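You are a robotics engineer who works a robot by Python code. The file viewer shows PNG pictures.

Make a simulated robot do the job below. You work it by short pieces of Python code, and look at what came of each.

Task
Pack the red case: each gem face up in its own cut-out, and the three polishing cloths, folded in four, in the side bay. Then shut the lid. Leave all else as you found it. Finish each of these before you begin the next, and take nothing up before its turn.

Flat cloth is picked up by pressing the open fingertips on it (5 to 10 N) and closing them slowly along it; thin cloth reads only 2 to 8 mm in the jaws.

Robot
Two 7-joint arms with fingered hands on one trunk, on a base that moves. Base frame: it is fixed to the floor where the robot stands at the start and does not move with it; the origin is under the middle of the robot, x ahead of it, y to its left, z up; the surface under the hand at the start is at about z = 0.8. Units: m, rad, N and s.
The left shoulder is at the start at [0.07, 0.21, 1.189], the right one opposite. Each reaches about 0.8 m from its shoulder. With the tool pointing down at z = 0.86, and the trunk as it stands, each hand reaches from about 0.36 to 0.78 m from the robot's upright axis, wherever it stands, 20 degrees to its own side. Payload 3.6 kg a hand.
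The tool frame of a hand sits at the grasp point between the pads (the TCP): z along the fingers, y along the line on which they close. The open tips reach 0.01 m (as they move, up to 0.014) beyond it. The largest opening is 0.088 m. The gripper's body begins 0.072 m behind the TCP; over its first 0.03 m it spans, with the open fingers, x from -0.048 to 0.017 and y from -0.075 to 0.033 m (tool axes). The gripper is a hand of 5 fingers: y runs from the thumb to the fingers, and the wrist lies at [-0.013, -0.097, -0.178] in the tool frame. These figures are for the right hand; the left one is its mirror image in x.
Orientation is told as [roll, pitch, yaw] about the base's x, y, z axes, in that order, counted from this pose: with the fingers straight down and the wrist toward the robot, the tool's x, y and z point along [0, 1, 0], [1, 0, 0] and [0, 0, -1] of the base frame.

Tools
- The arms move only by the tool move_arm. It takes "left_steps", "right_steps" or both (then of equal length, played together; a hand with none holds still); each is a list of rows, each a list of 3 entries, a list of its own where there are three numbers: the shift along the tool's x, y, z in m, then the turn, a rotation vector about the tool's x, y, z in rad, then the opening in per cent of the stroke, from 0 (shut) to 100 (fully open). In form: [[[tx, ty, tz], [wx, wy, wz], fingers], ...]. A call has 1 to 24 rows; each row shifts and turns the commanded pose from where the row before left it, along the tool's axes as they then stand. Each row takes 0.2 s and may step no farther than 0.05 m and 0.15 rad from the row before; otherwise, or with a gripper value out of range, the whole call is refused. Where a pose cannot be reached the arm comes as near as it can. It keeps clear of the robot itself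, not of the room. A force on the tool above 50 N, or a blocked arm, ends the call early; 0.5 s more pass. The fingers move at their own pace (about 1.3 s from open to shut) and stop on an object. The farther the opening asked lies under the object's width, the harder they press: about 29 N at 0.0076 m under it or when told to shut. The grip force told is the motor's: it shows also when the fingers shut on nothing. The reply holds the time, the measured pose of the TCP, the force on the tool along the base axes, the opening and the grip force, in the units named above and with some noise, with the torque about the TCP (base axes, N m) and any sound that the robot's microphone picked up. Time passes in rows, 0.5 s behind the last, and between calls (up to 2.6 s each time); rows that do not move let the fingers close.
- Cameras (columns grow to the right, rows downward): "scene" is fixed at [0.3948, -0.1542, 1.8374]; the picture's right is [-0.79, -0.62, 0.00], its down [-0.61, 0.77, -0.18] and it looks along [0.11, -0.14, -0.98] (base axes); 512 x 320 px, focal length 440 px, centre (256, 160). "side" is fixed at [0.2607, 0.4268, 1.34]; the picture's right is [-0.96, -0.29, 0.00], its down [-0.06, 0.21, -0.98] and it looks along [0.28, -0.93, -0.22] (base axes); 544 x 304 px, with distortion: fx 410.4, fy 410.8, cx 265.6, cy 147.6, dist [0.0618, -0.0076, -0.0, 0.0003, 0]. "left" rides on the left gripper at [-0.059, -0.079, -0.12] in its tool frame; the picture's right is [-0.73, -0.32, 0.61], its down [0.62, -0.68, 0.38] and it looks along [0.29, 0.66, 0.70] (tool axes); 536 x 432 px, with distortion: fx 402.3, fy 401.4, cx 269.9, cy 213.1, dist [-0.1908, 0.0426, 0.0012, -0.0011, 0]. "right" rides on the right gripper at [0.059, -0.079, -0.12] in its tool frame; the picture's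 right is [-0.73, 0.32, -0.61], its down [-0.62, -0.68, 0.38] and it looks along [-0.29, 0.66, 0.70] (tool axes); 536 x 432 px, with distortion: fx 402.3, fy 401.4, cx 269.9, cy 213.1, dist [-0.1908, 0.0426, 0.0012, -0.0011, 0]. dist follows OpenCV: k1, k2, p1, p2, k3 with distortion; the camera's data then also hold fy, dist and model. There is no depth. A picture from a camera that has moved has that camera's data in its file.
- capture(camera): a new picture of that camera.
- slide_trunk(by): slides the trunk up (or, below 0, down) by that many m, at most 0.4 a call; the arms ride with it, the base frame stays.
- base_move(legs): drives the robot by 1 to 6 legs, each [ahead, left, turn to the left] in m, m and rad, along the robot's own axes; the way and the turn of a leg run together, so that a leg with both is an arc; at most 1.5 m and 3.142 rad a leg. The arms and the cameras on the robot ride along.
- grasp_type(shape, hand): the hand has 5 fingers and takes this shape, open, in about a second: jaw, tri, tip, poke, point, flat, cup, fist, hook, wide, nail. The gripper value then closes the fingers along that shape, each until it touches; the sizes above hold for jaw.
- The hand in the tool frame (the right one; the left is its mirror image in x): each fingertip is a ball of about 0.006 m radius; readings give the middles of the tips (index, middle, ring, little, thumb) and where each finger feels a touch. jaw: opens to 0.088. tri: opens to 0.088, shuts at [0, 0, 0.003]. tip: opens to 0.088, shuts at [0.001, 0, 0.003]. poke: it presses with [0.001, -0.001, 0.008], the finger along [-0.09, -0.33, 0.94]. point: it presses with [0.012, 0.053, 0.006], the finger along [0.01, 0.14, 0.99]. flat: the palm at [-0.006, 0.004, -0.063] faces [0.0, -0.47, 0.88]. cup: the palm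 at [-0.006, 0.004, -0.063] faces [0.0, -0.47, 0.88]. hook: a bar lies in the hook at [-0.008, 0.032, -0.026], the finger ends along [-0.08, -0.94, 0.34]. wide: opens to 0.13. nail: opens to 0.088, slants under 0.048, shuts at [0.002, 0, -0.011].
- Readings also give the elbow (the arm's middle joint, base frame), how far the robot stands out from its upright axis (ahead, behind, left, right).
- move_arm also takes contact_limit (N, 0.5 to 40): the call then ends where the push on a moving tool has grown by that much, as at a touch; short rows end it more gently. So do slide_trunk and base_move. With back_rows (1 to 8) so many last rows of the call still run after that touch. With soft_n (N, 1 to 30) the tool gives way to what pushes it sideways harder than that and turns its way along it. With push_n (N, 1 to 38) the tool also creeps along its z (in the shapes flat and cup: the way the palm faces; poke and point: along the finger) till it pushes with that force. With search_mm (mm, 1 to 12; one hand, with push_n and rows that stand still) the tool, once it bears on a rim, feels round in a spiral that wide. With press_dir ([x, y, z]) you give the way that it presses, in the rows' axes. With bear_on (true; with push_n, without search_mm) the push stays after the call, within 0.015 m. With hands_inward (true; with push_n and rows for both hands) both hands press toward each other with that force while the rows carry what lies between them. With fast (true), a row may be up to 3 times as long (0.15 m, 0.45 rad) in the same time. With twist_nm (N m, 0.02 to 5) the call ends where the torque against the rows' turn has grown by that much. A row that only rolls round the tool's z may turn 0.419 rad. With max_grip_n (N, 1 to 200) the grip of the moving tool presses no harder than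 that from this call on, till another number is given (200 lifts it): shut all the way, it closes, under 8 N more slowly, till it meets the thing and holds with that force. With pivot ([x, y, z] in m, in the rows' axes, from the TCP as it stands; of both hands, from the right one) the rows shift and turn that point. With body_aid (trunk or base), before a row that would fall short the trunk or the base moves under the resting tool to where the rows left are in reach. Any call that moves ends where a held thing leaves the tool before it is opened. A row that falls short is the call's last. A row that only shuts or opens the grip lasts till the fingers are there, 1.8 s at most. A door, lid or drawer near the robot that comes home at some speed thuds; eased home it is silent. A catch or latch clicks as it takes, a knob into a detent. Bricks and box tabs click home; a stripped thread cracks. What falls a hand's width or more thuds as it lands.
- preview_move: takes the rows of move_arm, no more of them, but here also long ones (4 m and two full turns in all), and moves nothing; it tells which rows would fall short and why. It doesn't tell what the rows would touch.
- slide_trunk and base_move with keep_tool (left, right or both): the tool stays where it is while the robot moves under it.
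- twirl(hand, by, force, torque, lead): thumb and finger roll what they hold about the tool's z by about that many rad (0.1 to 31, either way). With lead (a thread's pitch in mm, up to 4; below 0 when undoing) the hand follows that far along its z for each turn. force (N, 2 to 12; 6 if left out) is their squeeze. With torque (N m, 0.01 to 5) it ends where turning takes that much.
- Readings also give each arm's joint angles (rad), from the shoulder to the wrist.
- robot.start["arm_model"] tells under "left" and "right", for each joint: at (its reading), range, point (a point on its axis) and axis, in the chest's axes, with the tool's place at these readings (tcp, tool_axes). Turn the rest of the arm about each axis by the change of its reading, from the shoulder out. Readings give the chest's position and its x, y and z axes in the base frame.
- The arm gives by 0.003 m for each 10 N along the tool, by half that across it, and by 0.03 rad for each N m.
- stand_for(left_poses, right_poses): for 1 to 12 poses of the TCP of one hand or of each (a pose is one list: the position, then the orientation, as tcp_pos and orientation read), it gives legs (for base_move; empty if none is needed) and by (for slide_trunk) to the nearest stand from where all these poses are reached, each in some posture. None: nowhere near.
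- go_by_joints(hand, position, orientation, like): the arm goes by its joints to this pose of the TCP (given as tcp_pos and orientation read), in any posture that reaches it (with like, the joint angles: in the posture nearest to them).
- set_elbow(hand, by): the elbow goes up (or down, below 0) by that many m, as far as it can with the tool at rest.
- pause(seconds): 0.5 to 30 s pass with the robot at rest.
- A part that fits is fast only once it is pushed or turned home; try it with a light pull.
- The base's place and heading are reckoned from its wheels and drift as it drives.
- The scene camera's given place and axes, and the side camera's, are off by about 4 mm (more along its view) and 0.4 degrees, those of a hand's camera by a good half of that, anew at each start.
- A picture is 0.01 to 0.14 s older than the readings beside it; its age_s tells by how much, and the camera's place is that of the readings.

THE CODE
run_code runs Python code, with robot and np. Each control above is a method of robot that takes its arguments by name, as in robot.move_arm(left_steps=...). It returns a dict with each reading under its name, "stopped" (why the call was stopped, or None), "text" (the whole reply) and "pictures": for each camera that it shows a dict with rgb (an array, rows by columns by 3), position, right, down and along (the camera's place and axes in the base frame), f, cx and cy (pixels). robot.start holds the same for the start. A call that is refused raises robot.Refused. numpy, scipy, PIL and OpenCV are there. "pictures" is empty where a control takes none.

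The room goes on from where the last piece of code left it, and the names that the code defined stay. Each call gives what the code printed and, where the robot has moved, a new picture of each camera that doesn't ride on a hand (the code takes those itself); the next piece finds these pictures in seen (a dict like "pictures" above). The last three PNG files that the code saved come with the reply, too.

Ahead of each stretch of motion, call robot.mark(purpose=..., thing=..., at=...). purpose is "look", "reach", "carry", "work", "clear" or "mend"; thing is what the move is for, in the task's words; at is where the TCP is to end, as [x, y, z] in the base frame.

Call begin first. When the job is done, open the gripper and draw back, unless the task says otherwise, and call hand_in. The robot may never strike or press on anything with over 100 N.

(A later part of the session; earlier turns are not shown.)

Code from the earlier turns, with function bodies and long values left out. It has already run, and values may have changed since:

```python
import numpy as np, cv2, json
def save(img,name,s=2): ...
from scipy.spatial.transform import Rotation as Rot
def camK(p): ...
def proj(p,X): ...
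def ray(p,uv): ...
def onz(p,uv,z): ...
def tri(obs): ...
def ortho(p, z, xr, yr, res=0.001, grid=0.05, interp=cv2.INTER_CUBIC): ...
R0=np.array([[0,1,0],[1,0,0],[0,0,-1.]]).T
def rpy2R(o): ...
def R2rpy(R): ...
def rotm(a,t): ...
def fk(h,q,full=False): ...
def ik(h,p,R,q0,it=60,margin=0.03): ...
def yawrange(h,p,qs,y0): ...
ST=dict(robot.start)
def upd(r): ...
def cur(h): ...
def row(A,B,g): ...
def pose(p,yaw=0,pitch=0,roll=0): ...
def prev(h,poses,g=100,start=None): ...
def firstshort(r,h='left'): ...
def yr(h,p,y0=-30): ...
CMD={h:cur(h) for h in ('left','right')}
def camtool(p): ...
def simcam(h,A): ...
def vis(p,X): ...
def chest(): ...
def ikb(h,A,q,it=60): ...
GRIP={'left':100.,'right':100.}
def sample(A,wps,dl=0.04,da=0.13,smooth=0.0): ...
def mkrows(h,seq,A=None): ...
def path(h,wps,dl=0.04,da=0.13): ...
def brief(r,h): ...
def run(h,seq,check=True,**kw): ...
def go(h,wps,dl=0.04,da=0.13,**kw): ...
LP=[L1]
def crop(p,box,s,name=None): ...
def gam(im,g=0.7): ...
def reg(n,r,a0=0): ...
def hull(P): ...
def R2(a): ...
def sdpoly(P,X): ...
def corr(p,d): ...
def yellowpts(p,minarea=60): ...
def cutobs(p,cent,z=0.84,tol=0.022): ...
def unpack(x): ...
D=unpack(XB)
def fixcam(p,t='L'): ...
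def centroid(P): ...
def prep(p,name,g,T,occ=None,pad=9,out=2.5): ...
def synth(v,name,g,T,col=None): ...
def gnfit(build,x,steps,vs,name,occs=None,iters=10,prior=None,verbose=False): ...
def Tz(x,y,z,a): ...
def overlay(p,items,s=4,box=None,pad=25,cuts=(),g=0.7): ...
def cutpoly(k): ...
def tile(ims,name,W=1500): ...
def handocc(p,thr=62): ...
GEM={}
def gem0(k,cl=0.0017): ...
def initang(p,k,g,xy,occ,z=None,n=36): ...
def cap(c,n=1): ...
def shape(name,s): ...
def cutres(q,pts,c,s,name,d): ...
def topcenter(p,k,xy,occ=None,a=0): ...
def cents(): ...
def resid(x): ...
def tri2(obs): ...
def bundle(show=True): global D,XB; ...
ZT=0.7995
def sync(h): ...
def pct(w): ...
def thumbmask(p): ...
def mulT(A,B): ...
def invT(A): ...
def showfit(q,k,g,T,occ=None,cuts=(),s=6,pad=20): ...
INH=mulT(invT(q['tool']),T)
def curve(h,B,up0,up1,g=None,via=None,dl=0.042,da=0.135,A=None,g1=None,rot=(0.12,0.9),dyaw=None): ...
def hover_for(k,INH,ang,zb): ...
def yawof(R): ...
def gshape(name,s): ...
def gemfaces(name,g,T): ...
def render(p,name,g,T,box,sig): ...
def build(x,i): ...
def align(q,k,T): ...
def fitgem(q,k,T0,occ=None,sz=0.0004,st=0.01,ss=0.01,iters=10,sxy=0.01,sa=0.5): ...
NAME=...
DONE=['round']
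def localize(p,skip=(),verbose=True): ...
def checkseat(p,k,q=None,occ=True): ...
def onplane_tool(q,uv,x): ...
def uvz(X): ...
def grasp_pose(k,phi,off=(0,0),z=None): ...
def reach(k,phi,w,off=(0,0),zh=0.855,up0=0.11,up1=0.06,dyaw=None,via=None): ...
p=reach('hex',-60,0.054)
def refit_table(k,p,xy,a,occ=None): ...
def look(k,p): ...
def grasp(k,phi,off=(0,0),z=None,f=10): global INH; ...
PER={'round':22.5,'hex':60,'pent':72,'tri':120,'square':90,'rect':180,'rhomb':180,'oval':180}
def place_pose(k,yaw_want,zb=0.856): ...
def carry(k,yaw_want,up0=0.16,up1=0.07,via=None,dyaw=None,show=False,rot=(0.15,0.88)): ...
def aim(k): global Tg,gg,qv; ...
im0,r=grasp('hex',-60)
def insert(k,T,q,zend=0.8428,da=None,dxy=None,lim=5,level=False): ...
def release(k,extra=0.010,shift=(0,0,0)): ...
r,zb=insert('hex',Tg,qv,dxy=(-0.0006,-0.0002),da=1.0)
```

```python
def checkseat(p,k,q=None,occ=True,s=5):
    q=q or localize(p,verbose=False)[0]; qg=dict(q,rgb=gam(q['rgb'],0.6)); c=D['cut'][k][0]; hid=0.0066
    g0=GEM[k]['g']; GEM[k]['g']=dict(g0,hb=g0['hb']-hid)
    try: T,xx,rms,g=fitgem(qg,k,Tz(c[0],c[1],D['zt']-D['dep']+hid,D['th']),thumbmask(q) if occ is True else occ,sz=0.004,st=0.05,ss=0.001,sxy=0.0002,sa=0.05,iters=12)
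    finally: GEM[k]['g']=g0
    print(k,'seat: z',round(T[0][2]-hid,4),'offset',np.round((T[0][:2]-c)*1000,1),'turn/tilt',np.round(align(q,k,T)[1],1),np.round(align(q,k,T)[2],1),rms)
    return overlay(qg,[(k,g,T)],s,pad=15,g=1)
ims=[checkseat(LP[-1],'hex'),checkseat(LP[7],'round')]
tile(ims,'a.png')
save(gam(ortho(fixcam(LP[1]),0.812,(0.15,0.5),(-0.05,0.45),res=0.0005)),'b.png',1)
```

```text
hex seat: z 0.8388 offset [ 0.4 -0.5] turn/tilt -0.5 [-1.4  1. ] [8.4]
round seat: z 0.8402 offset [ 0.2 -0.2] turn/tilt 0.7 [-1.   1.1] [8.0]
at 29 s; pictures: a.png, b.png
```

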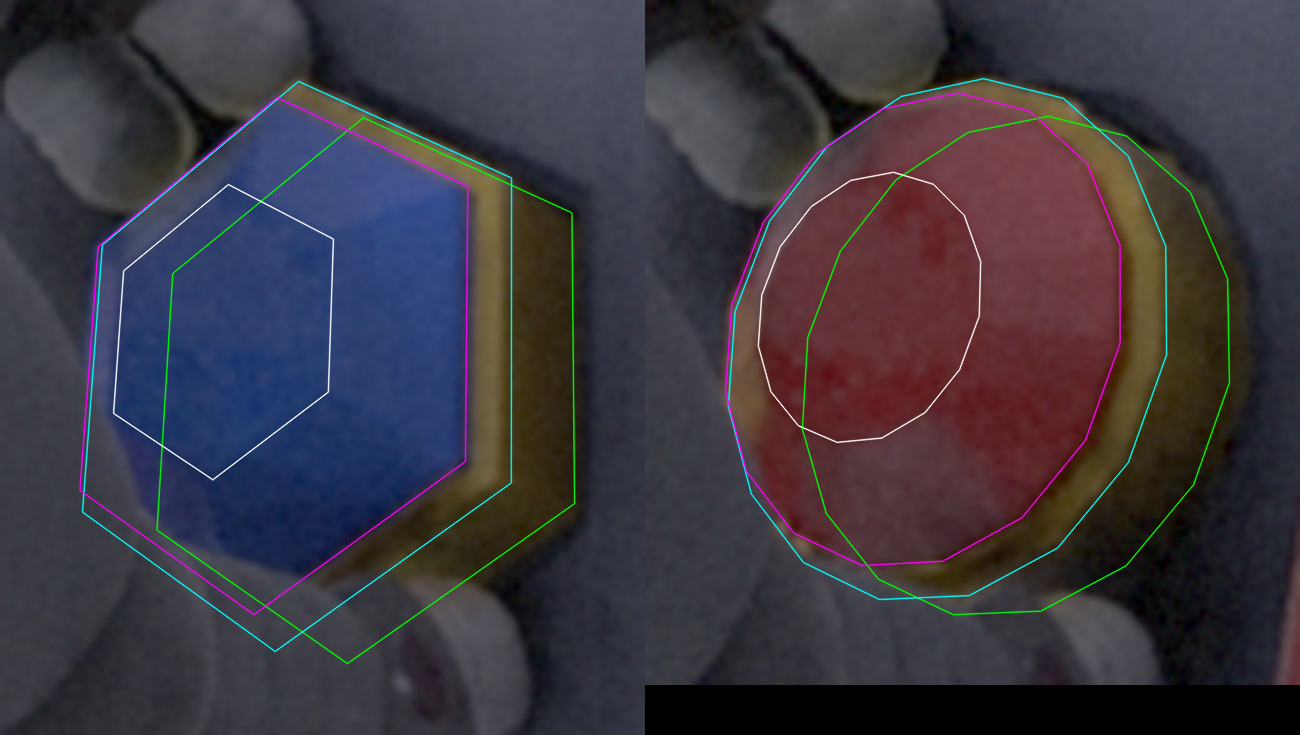

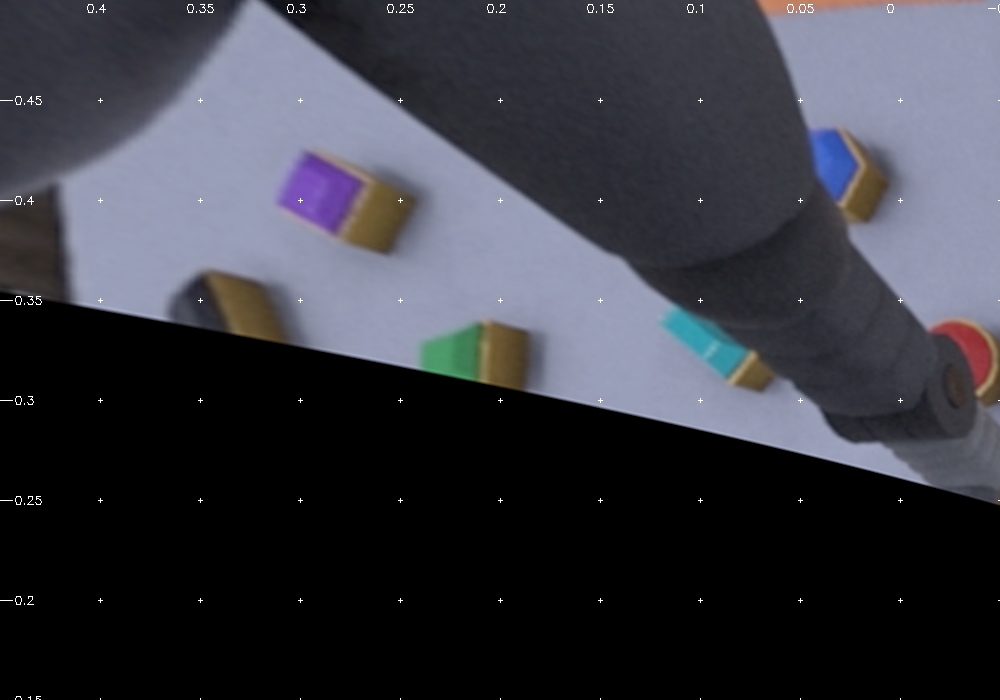

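```python
sync('left')
def feasible(seq,h='left'):
    pr=robot.preview_move(**{h+'_steps':mkrows(h,seq[:24])}); return firstshort(pr,h)
G=grasp_pose('pent',0); 
seq=curve('left',(np.r_[G[0][:2],0.855],G[1]),0.11,0.07,rot=(0.2,0.92))+[(G,50)]
print(len(seq),feasible(seq)); print(np.array([np.r_[s[0][0],np.degrees(R2rpy(s[0][1]))] for s in seq]))
```

```text
18 (10, 'joint 4, 6 at its end (1 is ')
[[  0.2811  -0.2177   0.883    0.       0.4011 -53.8007]
 [  0.2781  -0.1888   0.9085   0.       0.4011 -53.8007]
 [  0.2745  -0.154    0.9202   0.0156   0.3869 -49.1931]
 [  0.2719  -0.1287   0.9243   0.0383   0.3614 -41.7107]
 [  0.2697  -0.1075   0.926    0.0575   0.3331 -34.2283]
 [  0.2677  -0.0884   0.9264   0.0728   0.3026 -26.7459]
 [  0.2659  -0.0705   0.926    0.084    0.2703 -19.2635]
 [  0.2641  -0.0533   0.925    0.091    0.2369 -11.7812]
 [  0.2624  -0.0365   0.9234   0.0935   0.2028  -4.2989]
 [  0.2607  -0.0198   0.9212   0.0916   0.1687   3.1834]
 [  0.2589  -0.0029   0.9183   0.0852   0.1352  10.6657]
 [  0.2571   0.0145   0.9147   0.0746   0.1027  18.148 ]
 [  0.2552   0.0328   0.91     0.0597   0.0719  25.6303]
 [  0.2532   0.0527   0.9037   0.0411   0.0433  33.1126]
 [  0.2508   0.0756   0.8941   0.0188   0.0174  40.5949]
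 [  0.2479   0.1032   0.8753   0.       0.      46.2067]
 [  0.2469   0.1128   0.855    0.       0.      46.2067]
 [  0.2469   0.1128   0.8166   0.       0.      46.2067]]
at 29 s; pictures: scene, side
```

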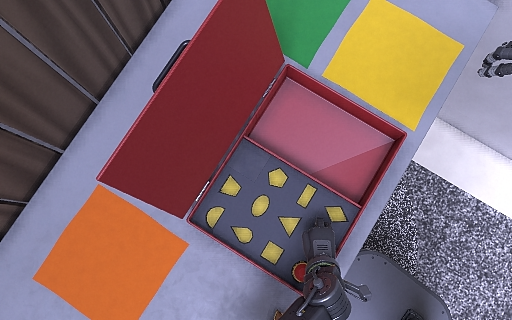

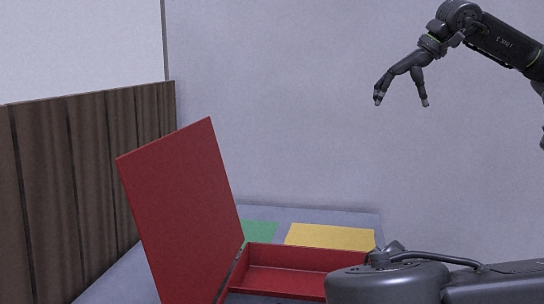

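```python
print(ST['left_joint angles'],ST['left_elbow'])
p=reach('pent',-72,0.054)
if p is not None: look('pent',p); print(ST['left_joint angles'],ST['left_elbow'])
```

```text
[1.433, 0.358, -1.95, 2.002, 0.67, -0.853, 1.089] [0.248, 0.136, 1.139]
left t 32.4 pos [0.2444 0.1128 0.8548] rpy [ -0.2   0.  -25.8] err mm [-2.5  0.  -0.2] deg [-0.2  0.1  0. ] F [-0.2, -0.7, -0.1] w 0.0536 gf 0.1 stop None
    ["left joints allow a turn about the tool's z of: [0.175, -0.873]"]
pent [0.2481 0.1123 0.7993] 47.0 scale 0.998 [7.2]
[1.48, 1.524, -2.147, 2.349, 0.532, -0.597, 0.86] [-0.008, 0.359, 1.171]
at 32 s; pictures: scene, side, a.png
```

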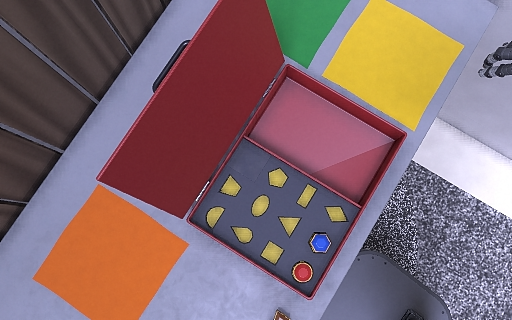

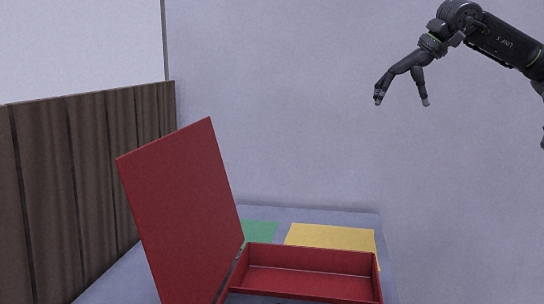

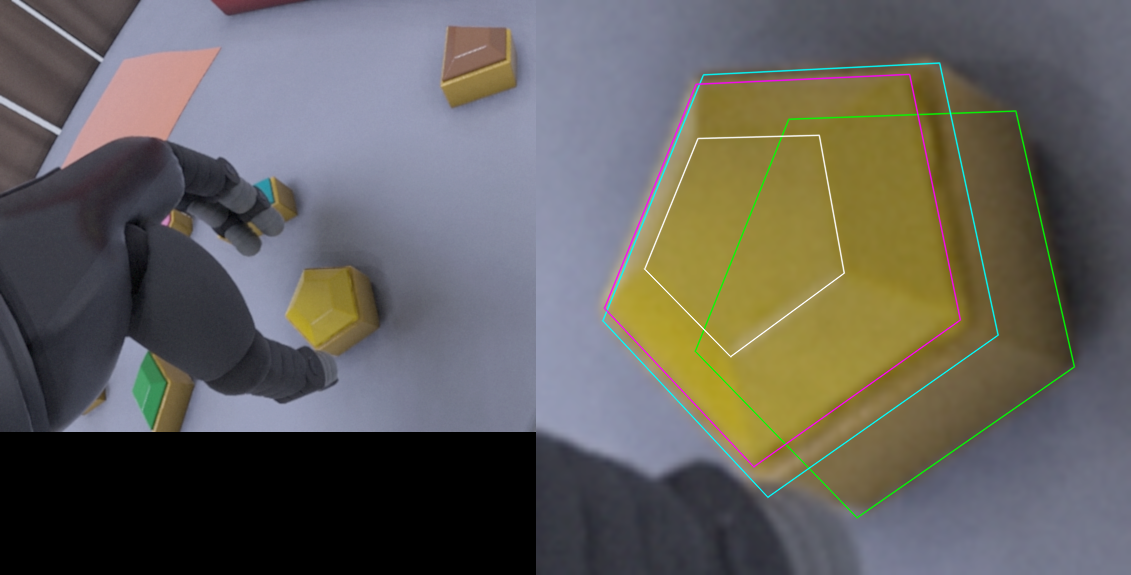

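```python
def aim(k,st=0.012):
    global Tg,qv,gg
    LP.append(cap('left',5)); qv,oo=localize(LP[-1],skip=(k,)); qg=dict(qv,rgb=gam(qv['rgb'],0.6))
    q0_=fixcam(LP[-1]); T0=mulT(qv['tool'],INH)
    Kc=lambda q:(np.array(q['position']),camK(q)[2].T)
    T0=mulT(Kc(qv),mulT(invT(Kc(q0_)),T0)); d,a,t=align(qv,k,T0); print('from the grasp: correct by',d*1000,round(a,1),'tilt',t)
    Tg,xx,rms,gg=fitgem(qg,k,T0,thumbmask(q0_),sz=0.0004,st=st,ss=0.004,iters=12)
    print('gem',Tg[0],'shift in hand',xx[:3]*1000,np.degrees(xx[3:6]),rms); d,a,t=align(qv,k,Tg); print('correct by',d*1000,round(a,1),'tilt',t)
    return overlay(qg,[(k,gg,Tg)],5,pad=20,g=1,cuts=[k])
im0,r=grasp('pent',-72)
if r['left_gripper_force']>6 and r['left_grip_width']>0.028:
    r=carry('pent',6,up0=0.15,up1=0.10)
    if r: tile([im0,aim('pent'),gam(LP[-1]['rgb'])],'a.png',1900)
```

```text
left t 35.9 pos [0.2488 0.112  0.8159] rpy [  0.2  -0.3 -24.8] err mm [ 0.7 -0.3 -0.7] deg [ 0.1 -0.4  0.2] F [0.3, 0.5, 1.7] w 0.0297 gf 9.5 stop None
    ['left_mean force: [0.1, -0.36, -0.01]', 'left_touch: [[-0.0053, 0.0181, 0.0026], [0.0046, 0.0164, 0.0033], -, -, [-0.0004, -0.0189, 0.0031]]', 'right_mean force: [0.16, -0.75, -0.02]', "left joints allow a turn about the tool's z of: [0.175, -0.873]"]
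[[-0.008, 0.0209, 0.0032], [0.007, 0.0193, 0.0029], [0.0217, -0.006, -0.0541], [0.0312, -0.0044, -0.0591], [0.0007, -0.0229, 0.0027]]
in hand [-0.6522 -1.1523 16.6786] moved [-0.3474 -0.3748 -0.114 ] [-0.2121  0.5831 -0.4249] [9.6]
left t 39.4 pos [ 0.4454 -0.2786  0.872 ] rpy [0.2 0.  7. ] err mm [ 0.7 -1.  -0.7] deg [ 0.2  0.  -0. ] F [-0.2, -1.0, -0.5] w 0.0292 gf 9.6 stop None
    ['left_touch: [[-0.0066, 0.0174, 0.0023], [0.0046, 0.0156, 0.0028], -, -, [0.0, -0.0188, 0.0034]]', "left joints allow a turn about the tool's z of: [1.92, -0.524]"]
localize ['oval', 'drop'] [ 0.02  0.37 -0.24 -0.71 -0.06 -0.8 ] rms 0.67
from the grasp: correct by [-0.3686  0.9121] 0.1 tilt [0.6669 0.4888]
gem [ 0.4437 -0.2791  0.8557] shift in hand [0.1531 0.024  0.3156] [0.5806 1.7374 0.864 ] [8.8]
correct by [-0.098   0.7519] -0.8 tilt [ 2.4005 -0.0685]
at 39 s; pictures: scene, side, a.png
```

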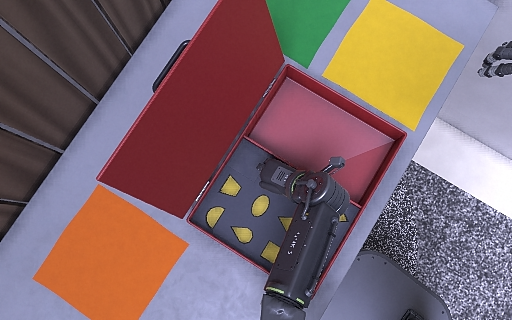

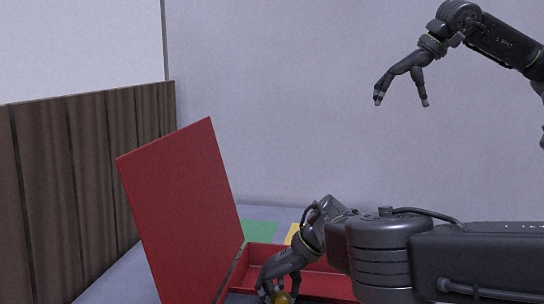

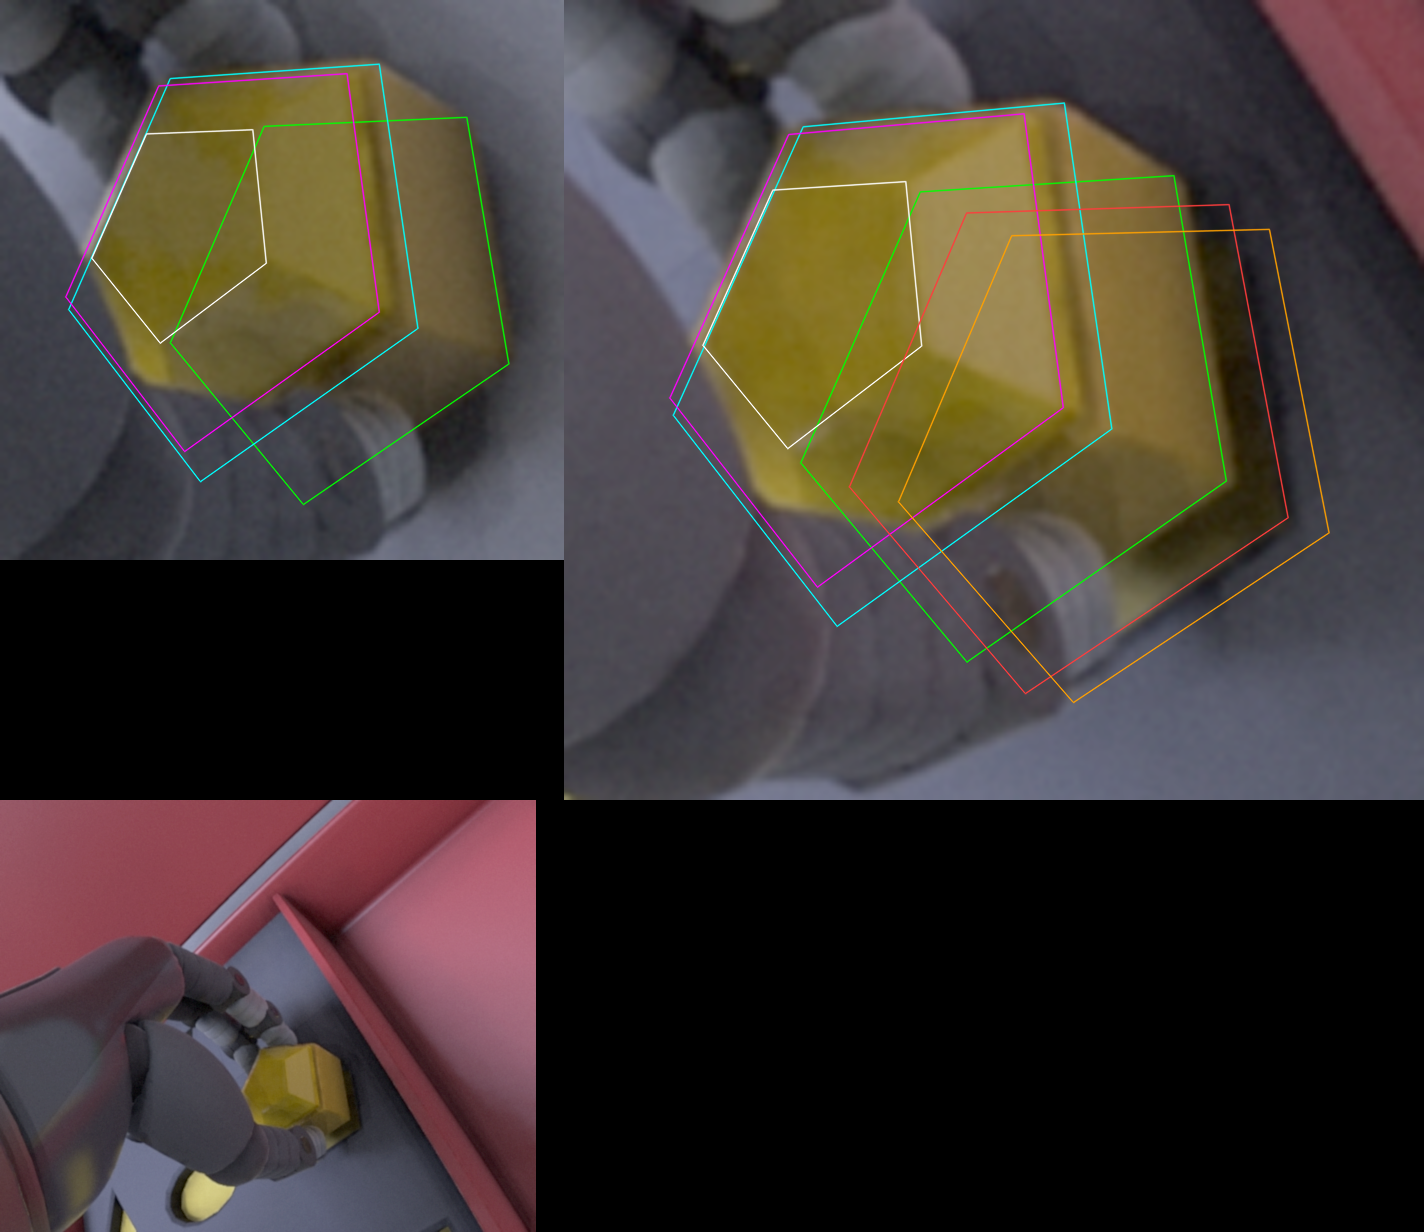

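```python
r,zb=insert('pent',Tg,qv,zend=0.8435,dxy=(-0.0001,0.0011),da=-0.4)
if zb<0.8452: tile([release('pent',0.012),gam(LP[-1]['rgb'])],'a.png')
```

```text
left t 40.6 pos [ 0.4458 -0.2774  0.8601] rpy [0.  0.1 6.6] err mm [0.5 0.1 0.3] deg [-0.2  0.1 -0. ] F [-0.7, 0.3, 2.2] w 0.0299 gf 10.2 stop None
    ['left_touch: [[-0.0051, 0.0173, 0.003], [0.0053, 0.0156, 0.0025], -, -, [-0.0016, -0.0214, 0.003]]', "left joints allow a turn about the tool's z of: [1.92, -0.524]"]
gem bottom z 0.8438
left t 42.3 pos [ 0.4452 -0.2778  0.86  ] rpy [0.  0.1 6.5] err mm [-0.6 -0.4 -0.1] deg [-0.  -0.  -0.1] F [-3.7, 0.3, 3.2] w 0.0374 gf 6.7 stop None
    ['left_mean force: [-0.21, 0.09, 2.81]', 'left_touch: [[-0.0097, 0.0251, 0.0094], -, -, -, [-0.0001, -0.0195, 0.0027]]', 'right_mean force: [0.15, -0.67, -0.63]', "left joints allow a turn about the tool's z of: [1.92, -0.524]"]
pent seat: z 0.8417 offset [-1.  -0.5] turn/tilt -0.4 [3.4 2.8] [9.0]
at 42 s; pictures: scene, side, a.png
```

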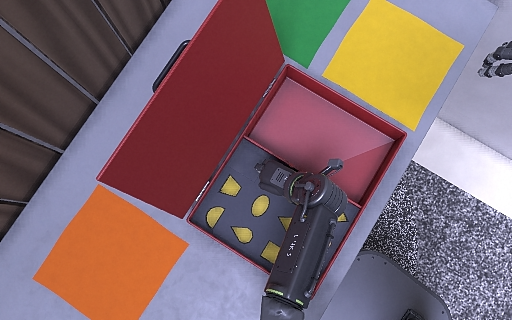

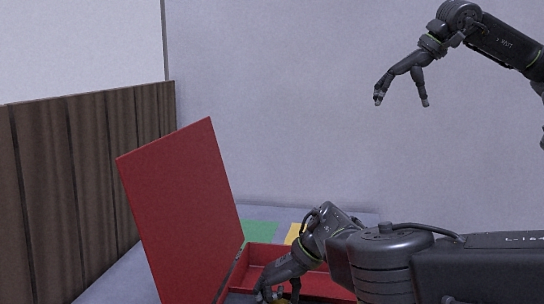

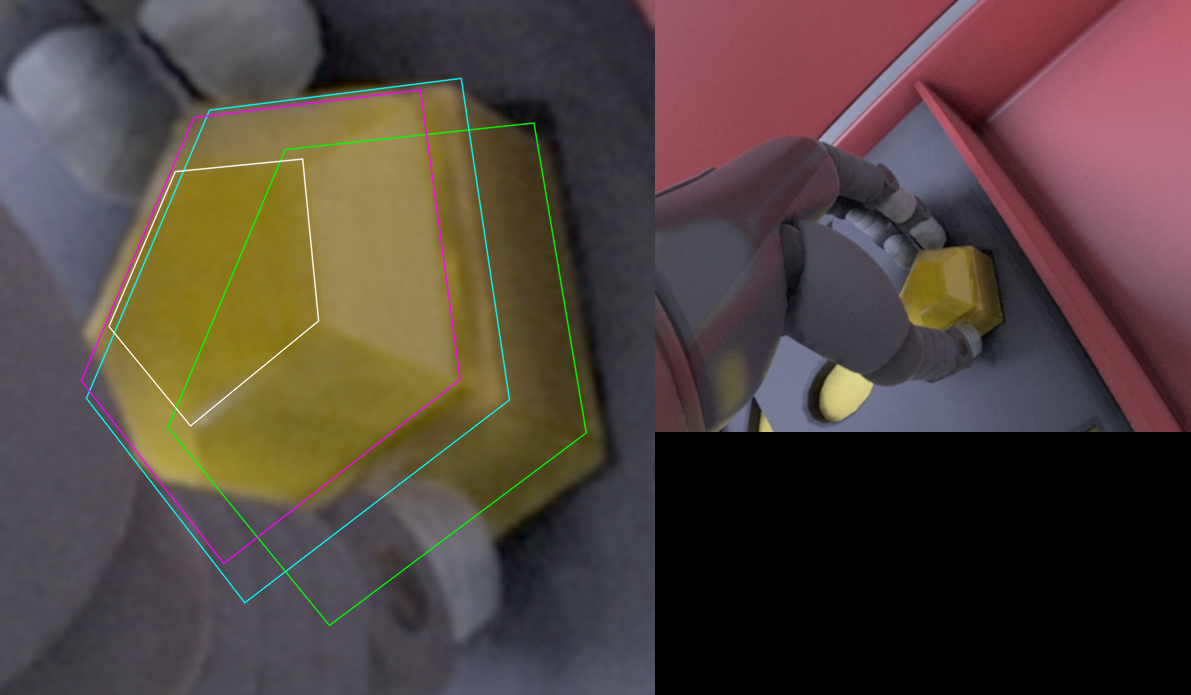

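```python
print(ST['left_fingertips'])
sync('left'); A=CMD['left']
r=run('left',[((A[0]+[0,0,0.003],A[1]),pct(0.05)),((A[0]+[0,0,0.005],A[1]),pct(0.05))]); print(r['left_fingertips'])
LP.append(cap('left',4)); tile([checkseat(LP[-1],'pent'),gam(LP[-1]['rgb'])],'a.png')
```

```text
[[-0.0068, 0.0251, 0.0015], [0.007, 0.0228, 0.0028], [0.0208, -0.0063, -0.0484], [0.0296, -0.0069, -0.0538], [0.0, -0.0234, 0.0026]]
left t 44.1 pos [ 0.4455 -0.2769  0.8651] rpy [0.  0.  6.5] err mm [0.3 0.9 0.1] deg [ 0.  -0.1  0. ] F [-0.1, -0.3, -0.6] w 0.049 gf 0.0 stop None
    ["left joints allow a turn about the tool's z of: [1.92, -0.524]"]
[[-0.0065, 0.0307, 0.0031], [0.0073, 0.0305, 0.003], [0.0209, -0.0063, -0.0473], [0.0313, -0.0068, -0.052], [-0.0001, -0.0324, 0.0026]]
pent seat: z 0.8416 offset [-0.4 -0.9] turn/tilt -0.8 [2.3 1.9] [10.7]
at 44 s; pictures: scene, side, a.png
```

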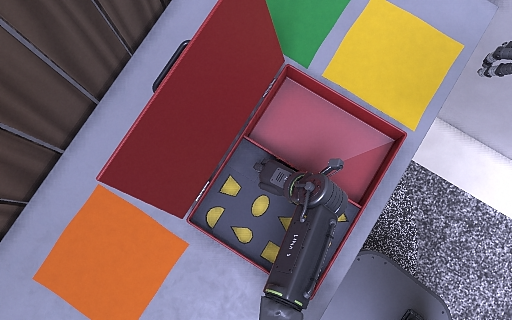

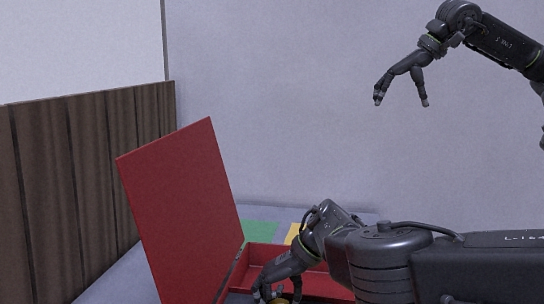

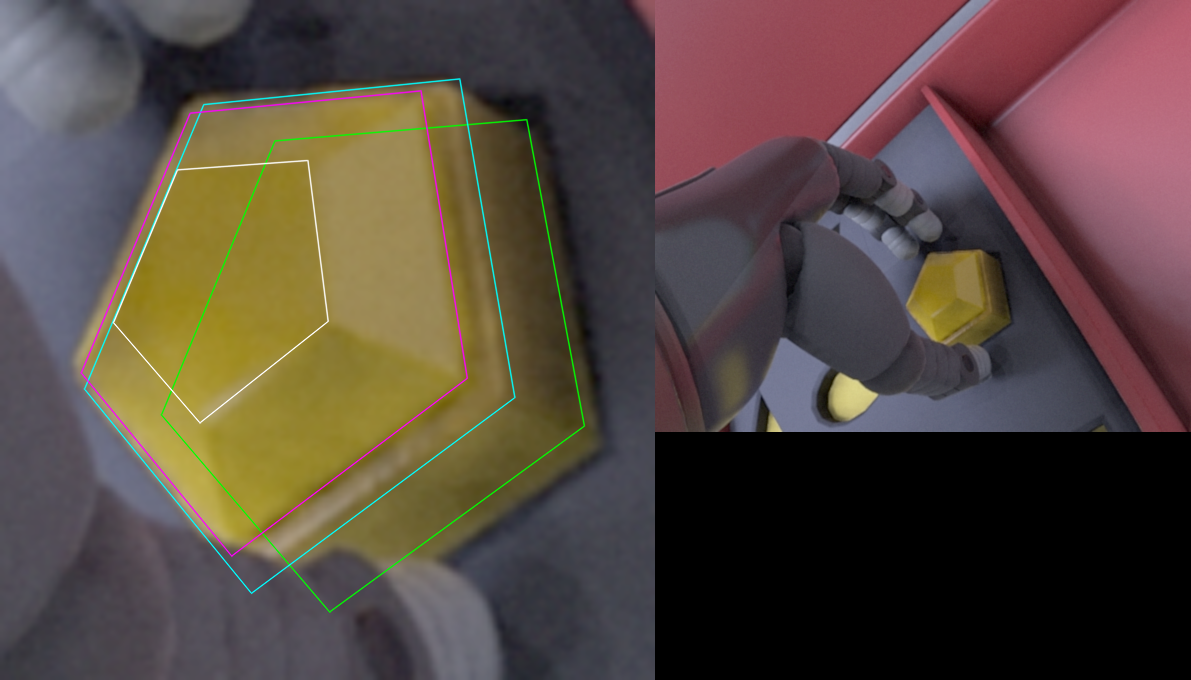

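```python
ZG=0.817
p=reach('rect',180,0.036,up0=0.11,up1=0.09)
look('rect',p)
S3=cap('scene',5); Sq=fixcam(S3,'S')
def seat2(k,qh,Sq):
    c=D['cut'][k][0]; hid=0.0066; g=dict(GEM[k]['g']); g['hb']-=hid; z0=D['zt']-D['dep']+hid
    def b(x,i):
        Rr_=Rot.from_rotvec(x[3:6]).as_matrix(); return g,(np.r_[c,z0]+x[:3],Rr_@Tz(0,0,0,D['th'])[1])
    qg=dict(qh,rgb=gam(qh['rgb'],0.6))
    x,rms=gnfit(b,np.zeros(6),[2e-4]*3+[0.012]*3,[qg,Sq,Sq],k,[thumbmask(qh),None,None],iters=12,prior=(np.zeros(6),[.002,.002,.005,.05,.05,.05]))
    print(k,'offset mm',np.round(x[:3]*1000,1),'tilt/turn',np.round(np.degrees(x[3:]),1),rms)
    return [overlay(qg,[(k,*b(x,0))],4,pad=10,g=1),overlay(Sq,[(k,*b(x,0))],14,pad=6,g=1)]
SEATPIC={'round':LP[7],'hex':LP[11],'pent':LP[-2]}
ims=[]
for k,pp_ in SEATPIC.items(): ims+=seat2(k,localize(pp_,verbose=False)[0],Sq)
tile(ims,'b.png',1900)
```

```text
left t 47.8 pos [0.3283 0.091  0.8547] rpy [ -0.1  -0.1 -38.3] err mm [-0.6 -0.7 -0.3] deg [-0.2 -0.   0.3] F [0.0, 0.9, 0.1] w 0.0365 gf 0.0 stop None
    ["left joints allow a turn about the tool's z of: [0.0, -2.269]"]
rect [0.3293 0.0914 0.7994] 141.2 scale 0.994 [6.0]
round offset mm [ 0.4 -0.3  1.7] tilt/turn [-1.3 -1.2 -0.1] [8.0, 21.9, 21.9]
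hex offset mm [-0.1 -0.2  1.1] tilt/turn [-0.6 -1.3  0.7] [8.4, 26.9, 26.9]
pent offset mm [ 0.2 -0.3  2.8] tilt/turn [-1.   1.5  0.5] [10.1, 24.5, 24.5]
at 48 s; pictures: scene, side, a.png, b.png
```

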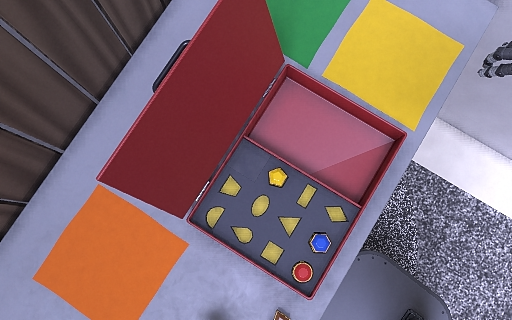

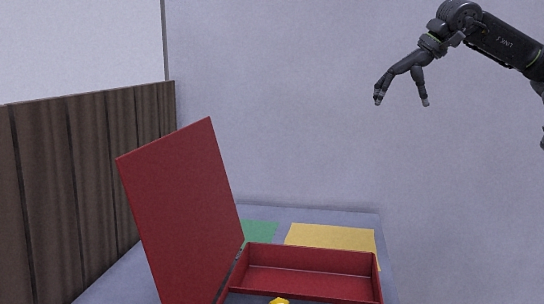

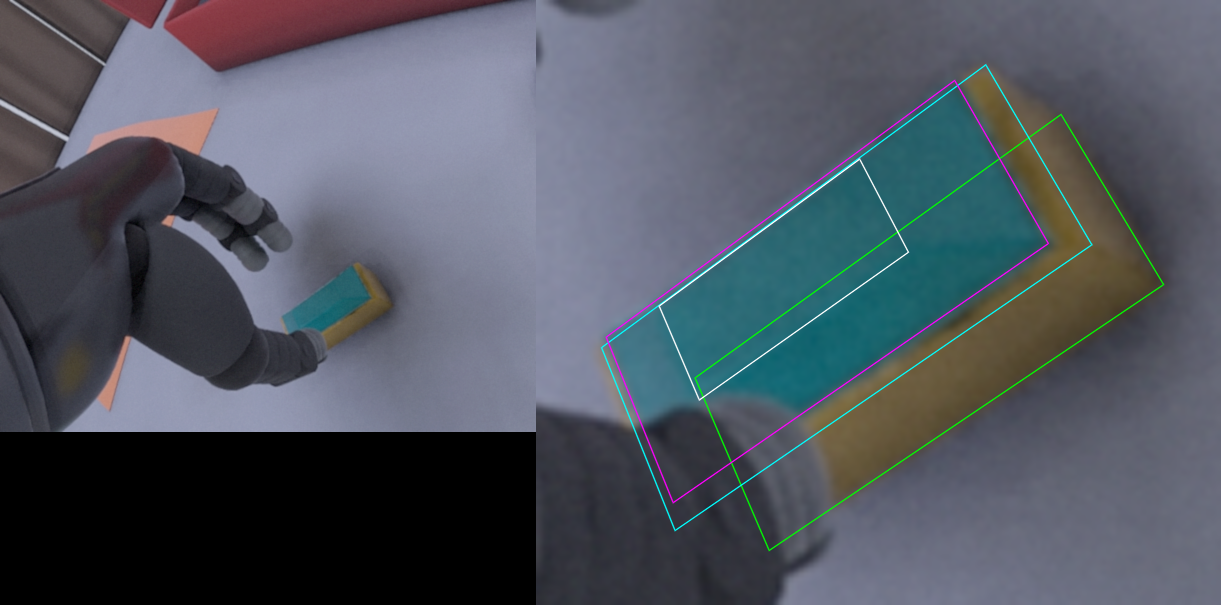

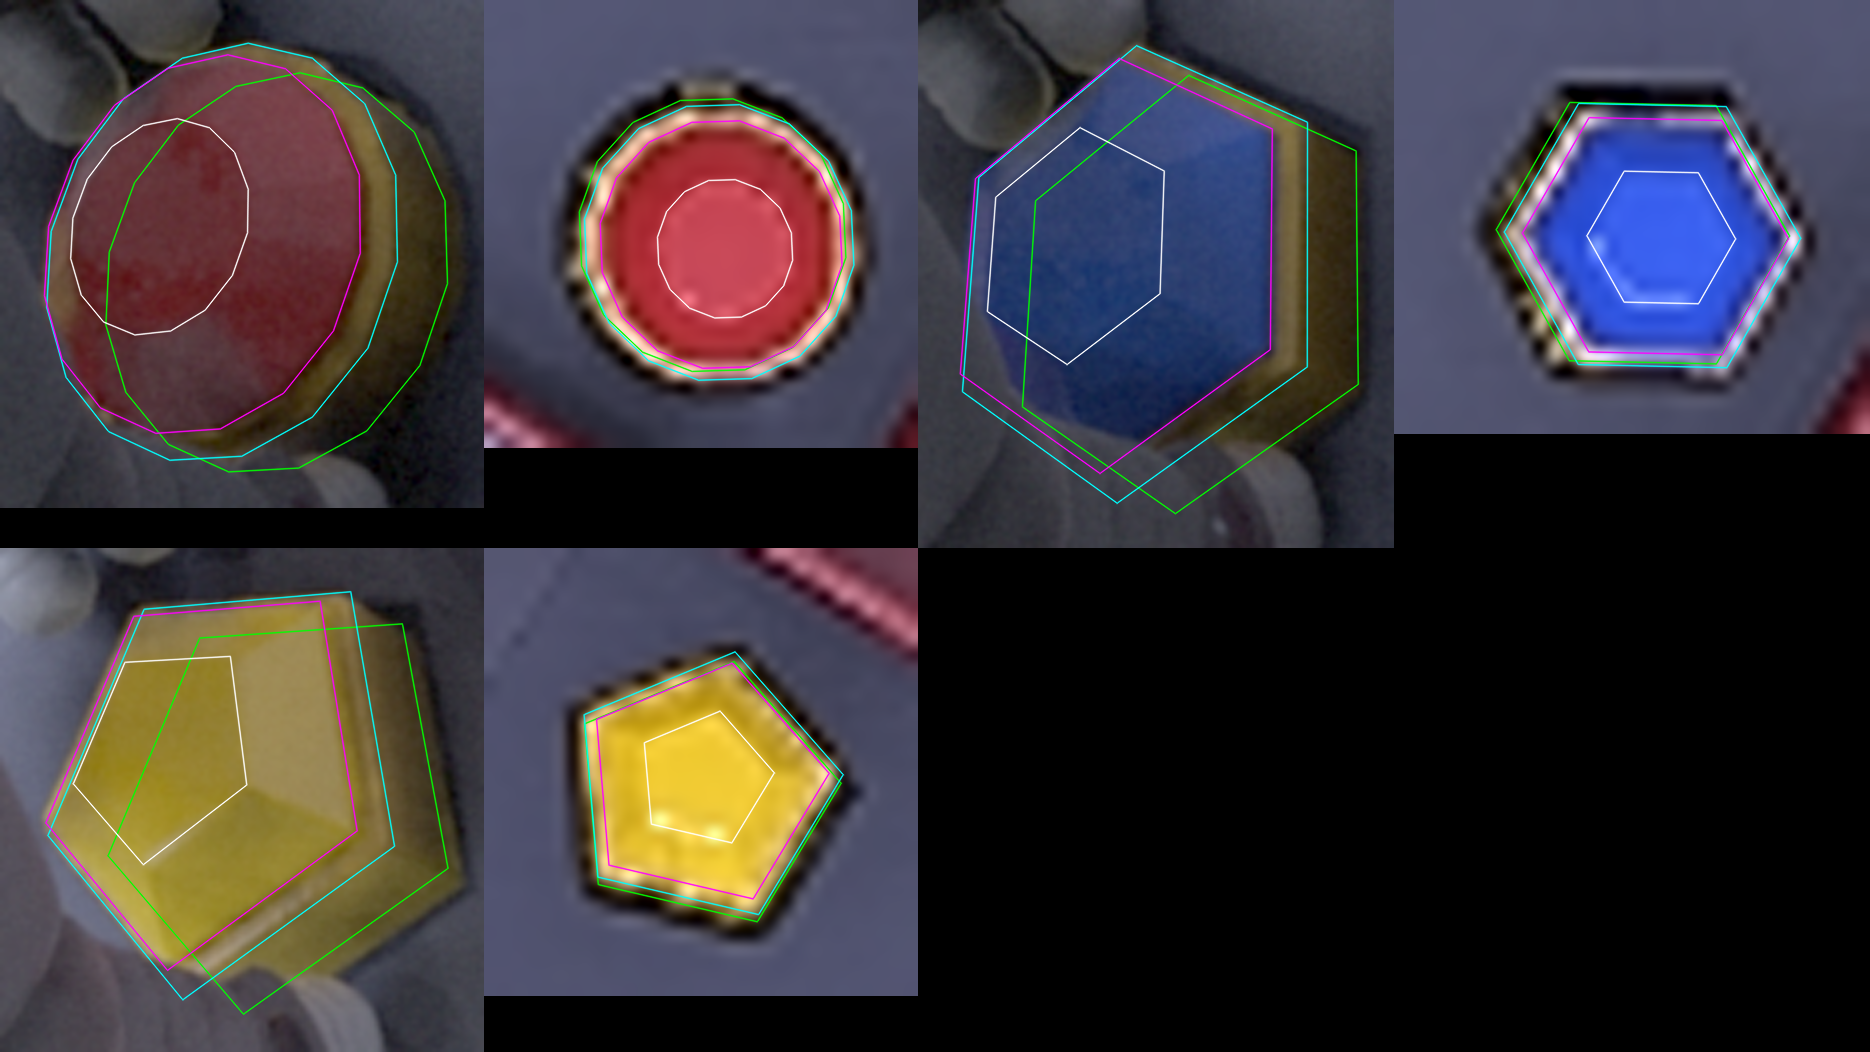

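```python
im0,r=grasp('rect',180)
if r['left_gripper_force']>6 and r['left_grip_width']>0.01:
    r=carry('rect',6,up0=0.14,up1=0.10)
    if r: tile([im0,aim('rect'),gam(LP[-1]['rgb'])],'a.png',1900)
```

```text
left t 50.7 pos [0.3293 0.0916 0.817 ] rpy [ -0.1  -0.1 -38.8] err mm [-0.   0.2  0. ] deg [-0.2 -0.   0.1] F [-0.1, 0.7, 0.0] w 0.0155 gf 10.4 stop None
    ['left_mean force: [0.2, 0.46, 0.21]', 'left_touch: [[-0.0076, 0.0069, 0.0028], [0.0078, 0.008, 0.0038], -, -, [0.0004, -0.0131, 0.0021]]', 'right_mean force: [-0.03, -0.03, 0.0]', "left joints allow a turn about the tool's z of: [0.0, -1.222]"]
[[-0.008, 0.0113, 0.0024], [0.0082, 0.0117, 0.0029], [0.0208, -0.0053, -0.051], [0.0302, -0.007, -0.0564], [-0.0003, -0.0168, 0.0021]]
in hand [ 0.626  -2.3381 17.3322] moved [-1.425   1.9852  0.215 ] [ 0.6435  0.0817 -0.9805] [9.3]
left t 54.5 pos [ 0.3679 -0.2873  0.8714] rpy [0.1 0.1 7.2] err mm [-1.6 -0.  -1.9] deg [ 0.1  0.1 -0.2] F [-0.1, -0.1, -0.4] w 0.0148 gf 9.9 stop None
    ['left_touch: [[-0.0068, 0.0073, 0.003], [0.0074, 0.0081, 0.003], -, -, [-0.0002, -0.0131, 0.0023]]', "left joints allow a turn about the tool's z of: [1.222, -0.524]"]
localize ['tri', 'square'] [ 0.47  0.01 -0.13 -0.13  0.28 -0.41] rms 0.52
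from the grasp: correct by [1.7746 0.3562] 0.2 tilt [ 0.7859 -0.6208]
gem [ 0.3649 -0.2878  0.8546] shift in hand [-0.2187 -0.4294  0.7258] [-0.3145  0.8094  0.3852] [10.5]
correct by [2.1917 0.8644] -0.2 tilt [ 1.5983 -0.2983]
at 55 s; pictures: scene, side, a.png
```

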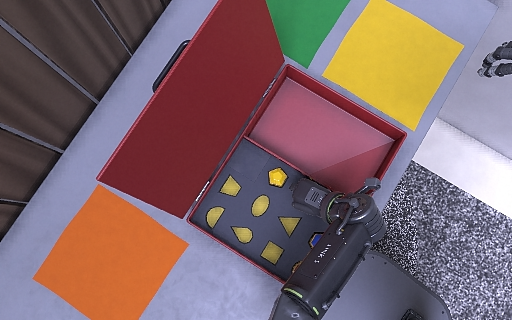

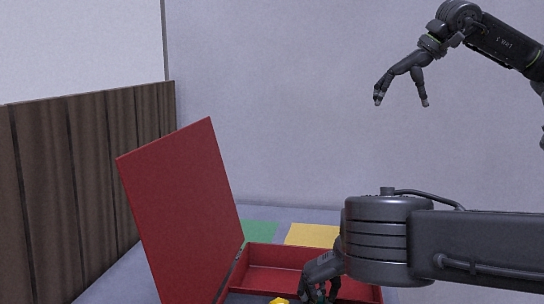

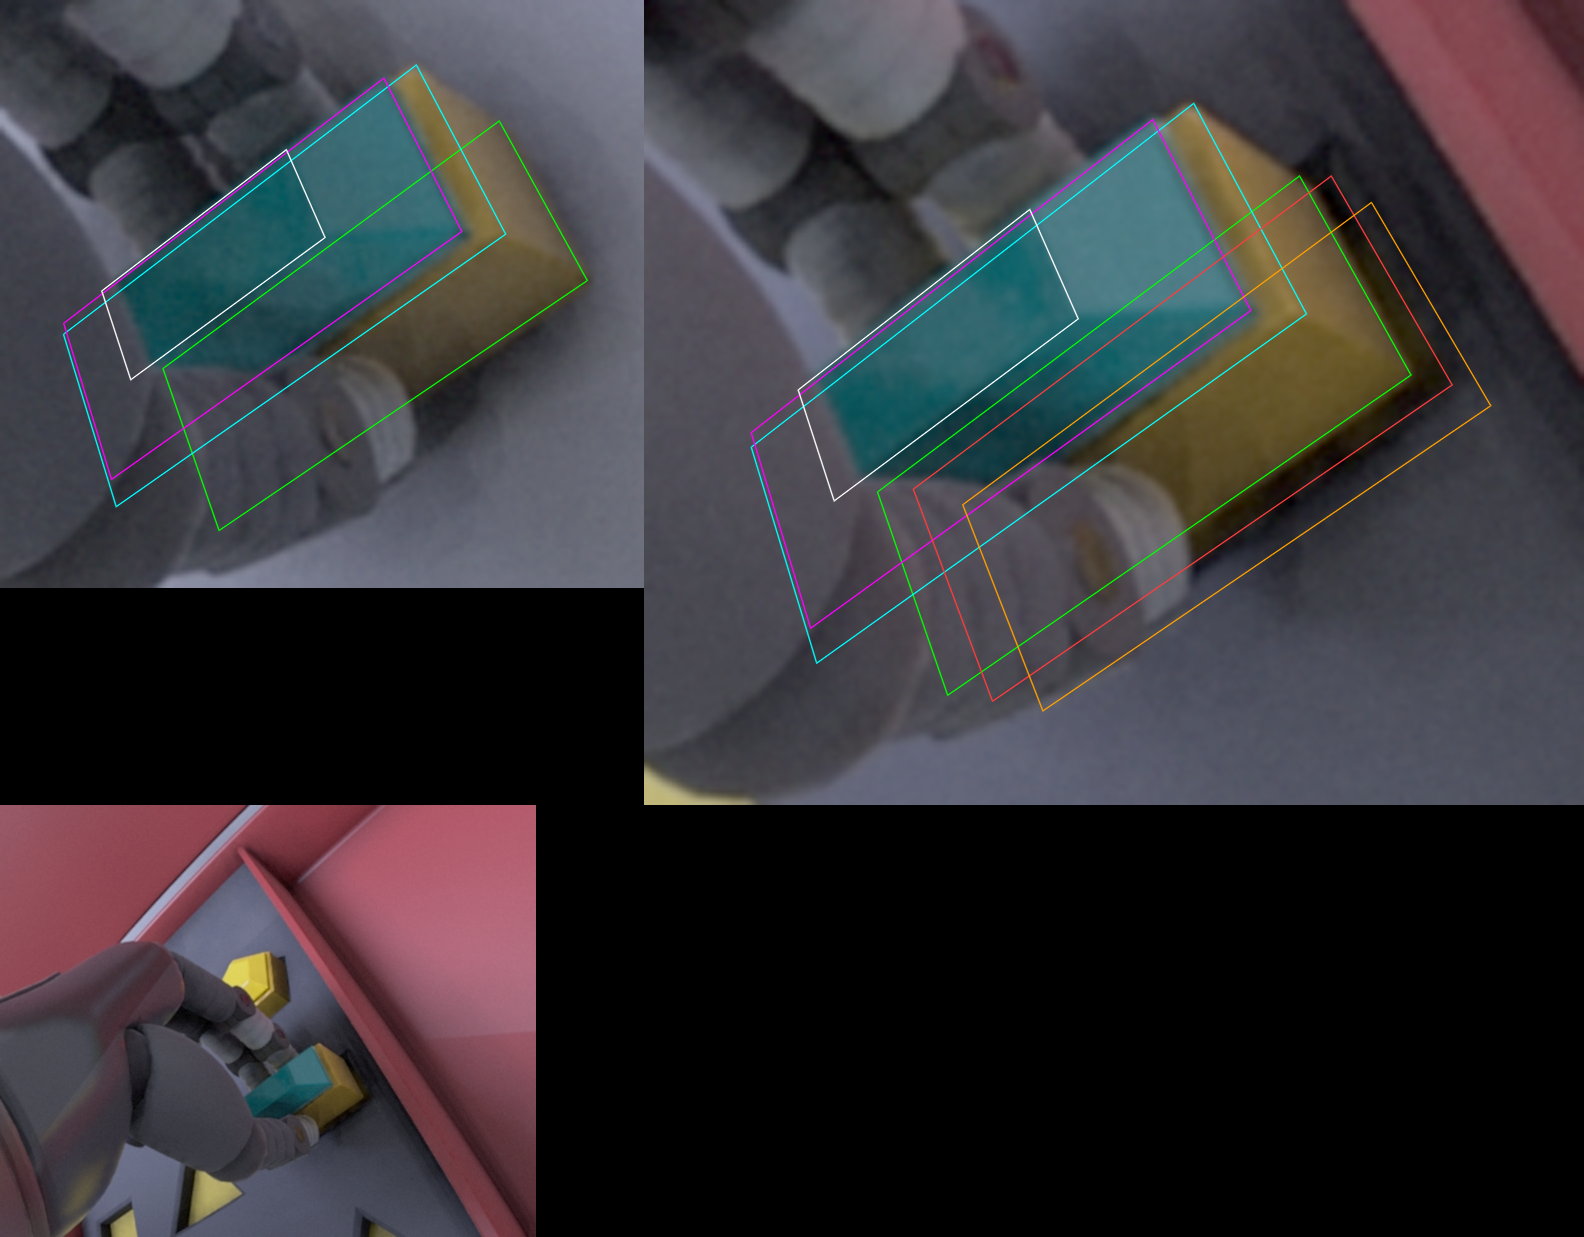

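```python
def put(k,dxy=None,da=None,ztcp=0.8608,extra=0.014,shift=(0,0,0.0015)):
    zend=Tg[0][2]-(cur('left')[0][2]-ztcp)
    r,zb=insert(k,Tg,qv,zend=zend,dxy=dxy,da=da)
    if r['stopped'] is None and r['left_force'][2]<3:
        im=release(k,extra,shift); print(ST['left_fingertips']); SEATPIC[k]=LP[-1]
        tile([im,gam(LP[-1]['rgb'])],'a.png'); return True
    LP.append(cap('left',4)); save(gam(LP[-1]['rgb'],0.6),'a.png',2); return False
put('rect',(0.0019,0.0006),0)
```

```text
left t 55.8 pos [ 0.3701 -0.2865  0.8619] rpy [0.1 0.1 7.2] err mm [0.3 0.2 1.1] deg [0. 0. 0.] F [0.3, 0.4, -0.1] w 0.0148 gf 10.0 stop None
    ['left_touch: [[-0.0074, 0.007, 0.0036], [0.0072, 0.0073, 0.0031], -, -, [-0.0001, -0.0119, 0.0019]]', "left joints allow a turn about the tool's z of: [1.222, -0.524]"]
gem bottom z 0.8451
left t 56.7 pos [ 0.3704 -0.2867  0.863 ] rpy [0.1 0.1 7.2] err mm [ 0.3 -0.2 -0.4] deg [0. 0. 0.] F [0.0, -0.1, 0.2] w 0.0198 gf 0.1 stop None
    ["left joints allow a turn about the tool's z of: [1.222, -0.524]"]
rect seat: z 0.8415 offset [-1.1 -0.7] turn/tilt 0.2 [3.9 0.2] [12.1]
[[-0.0073, 0.015, 0.0033], [0.0065, 0.016, 0.0038], [0.0224, -0.0051, -0.0545], [0.0307, -0.0045, -0.0593], [-0.0001, -0.0203, 0.0028]]
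at 57 s; pictures: scene, side, a.png
```

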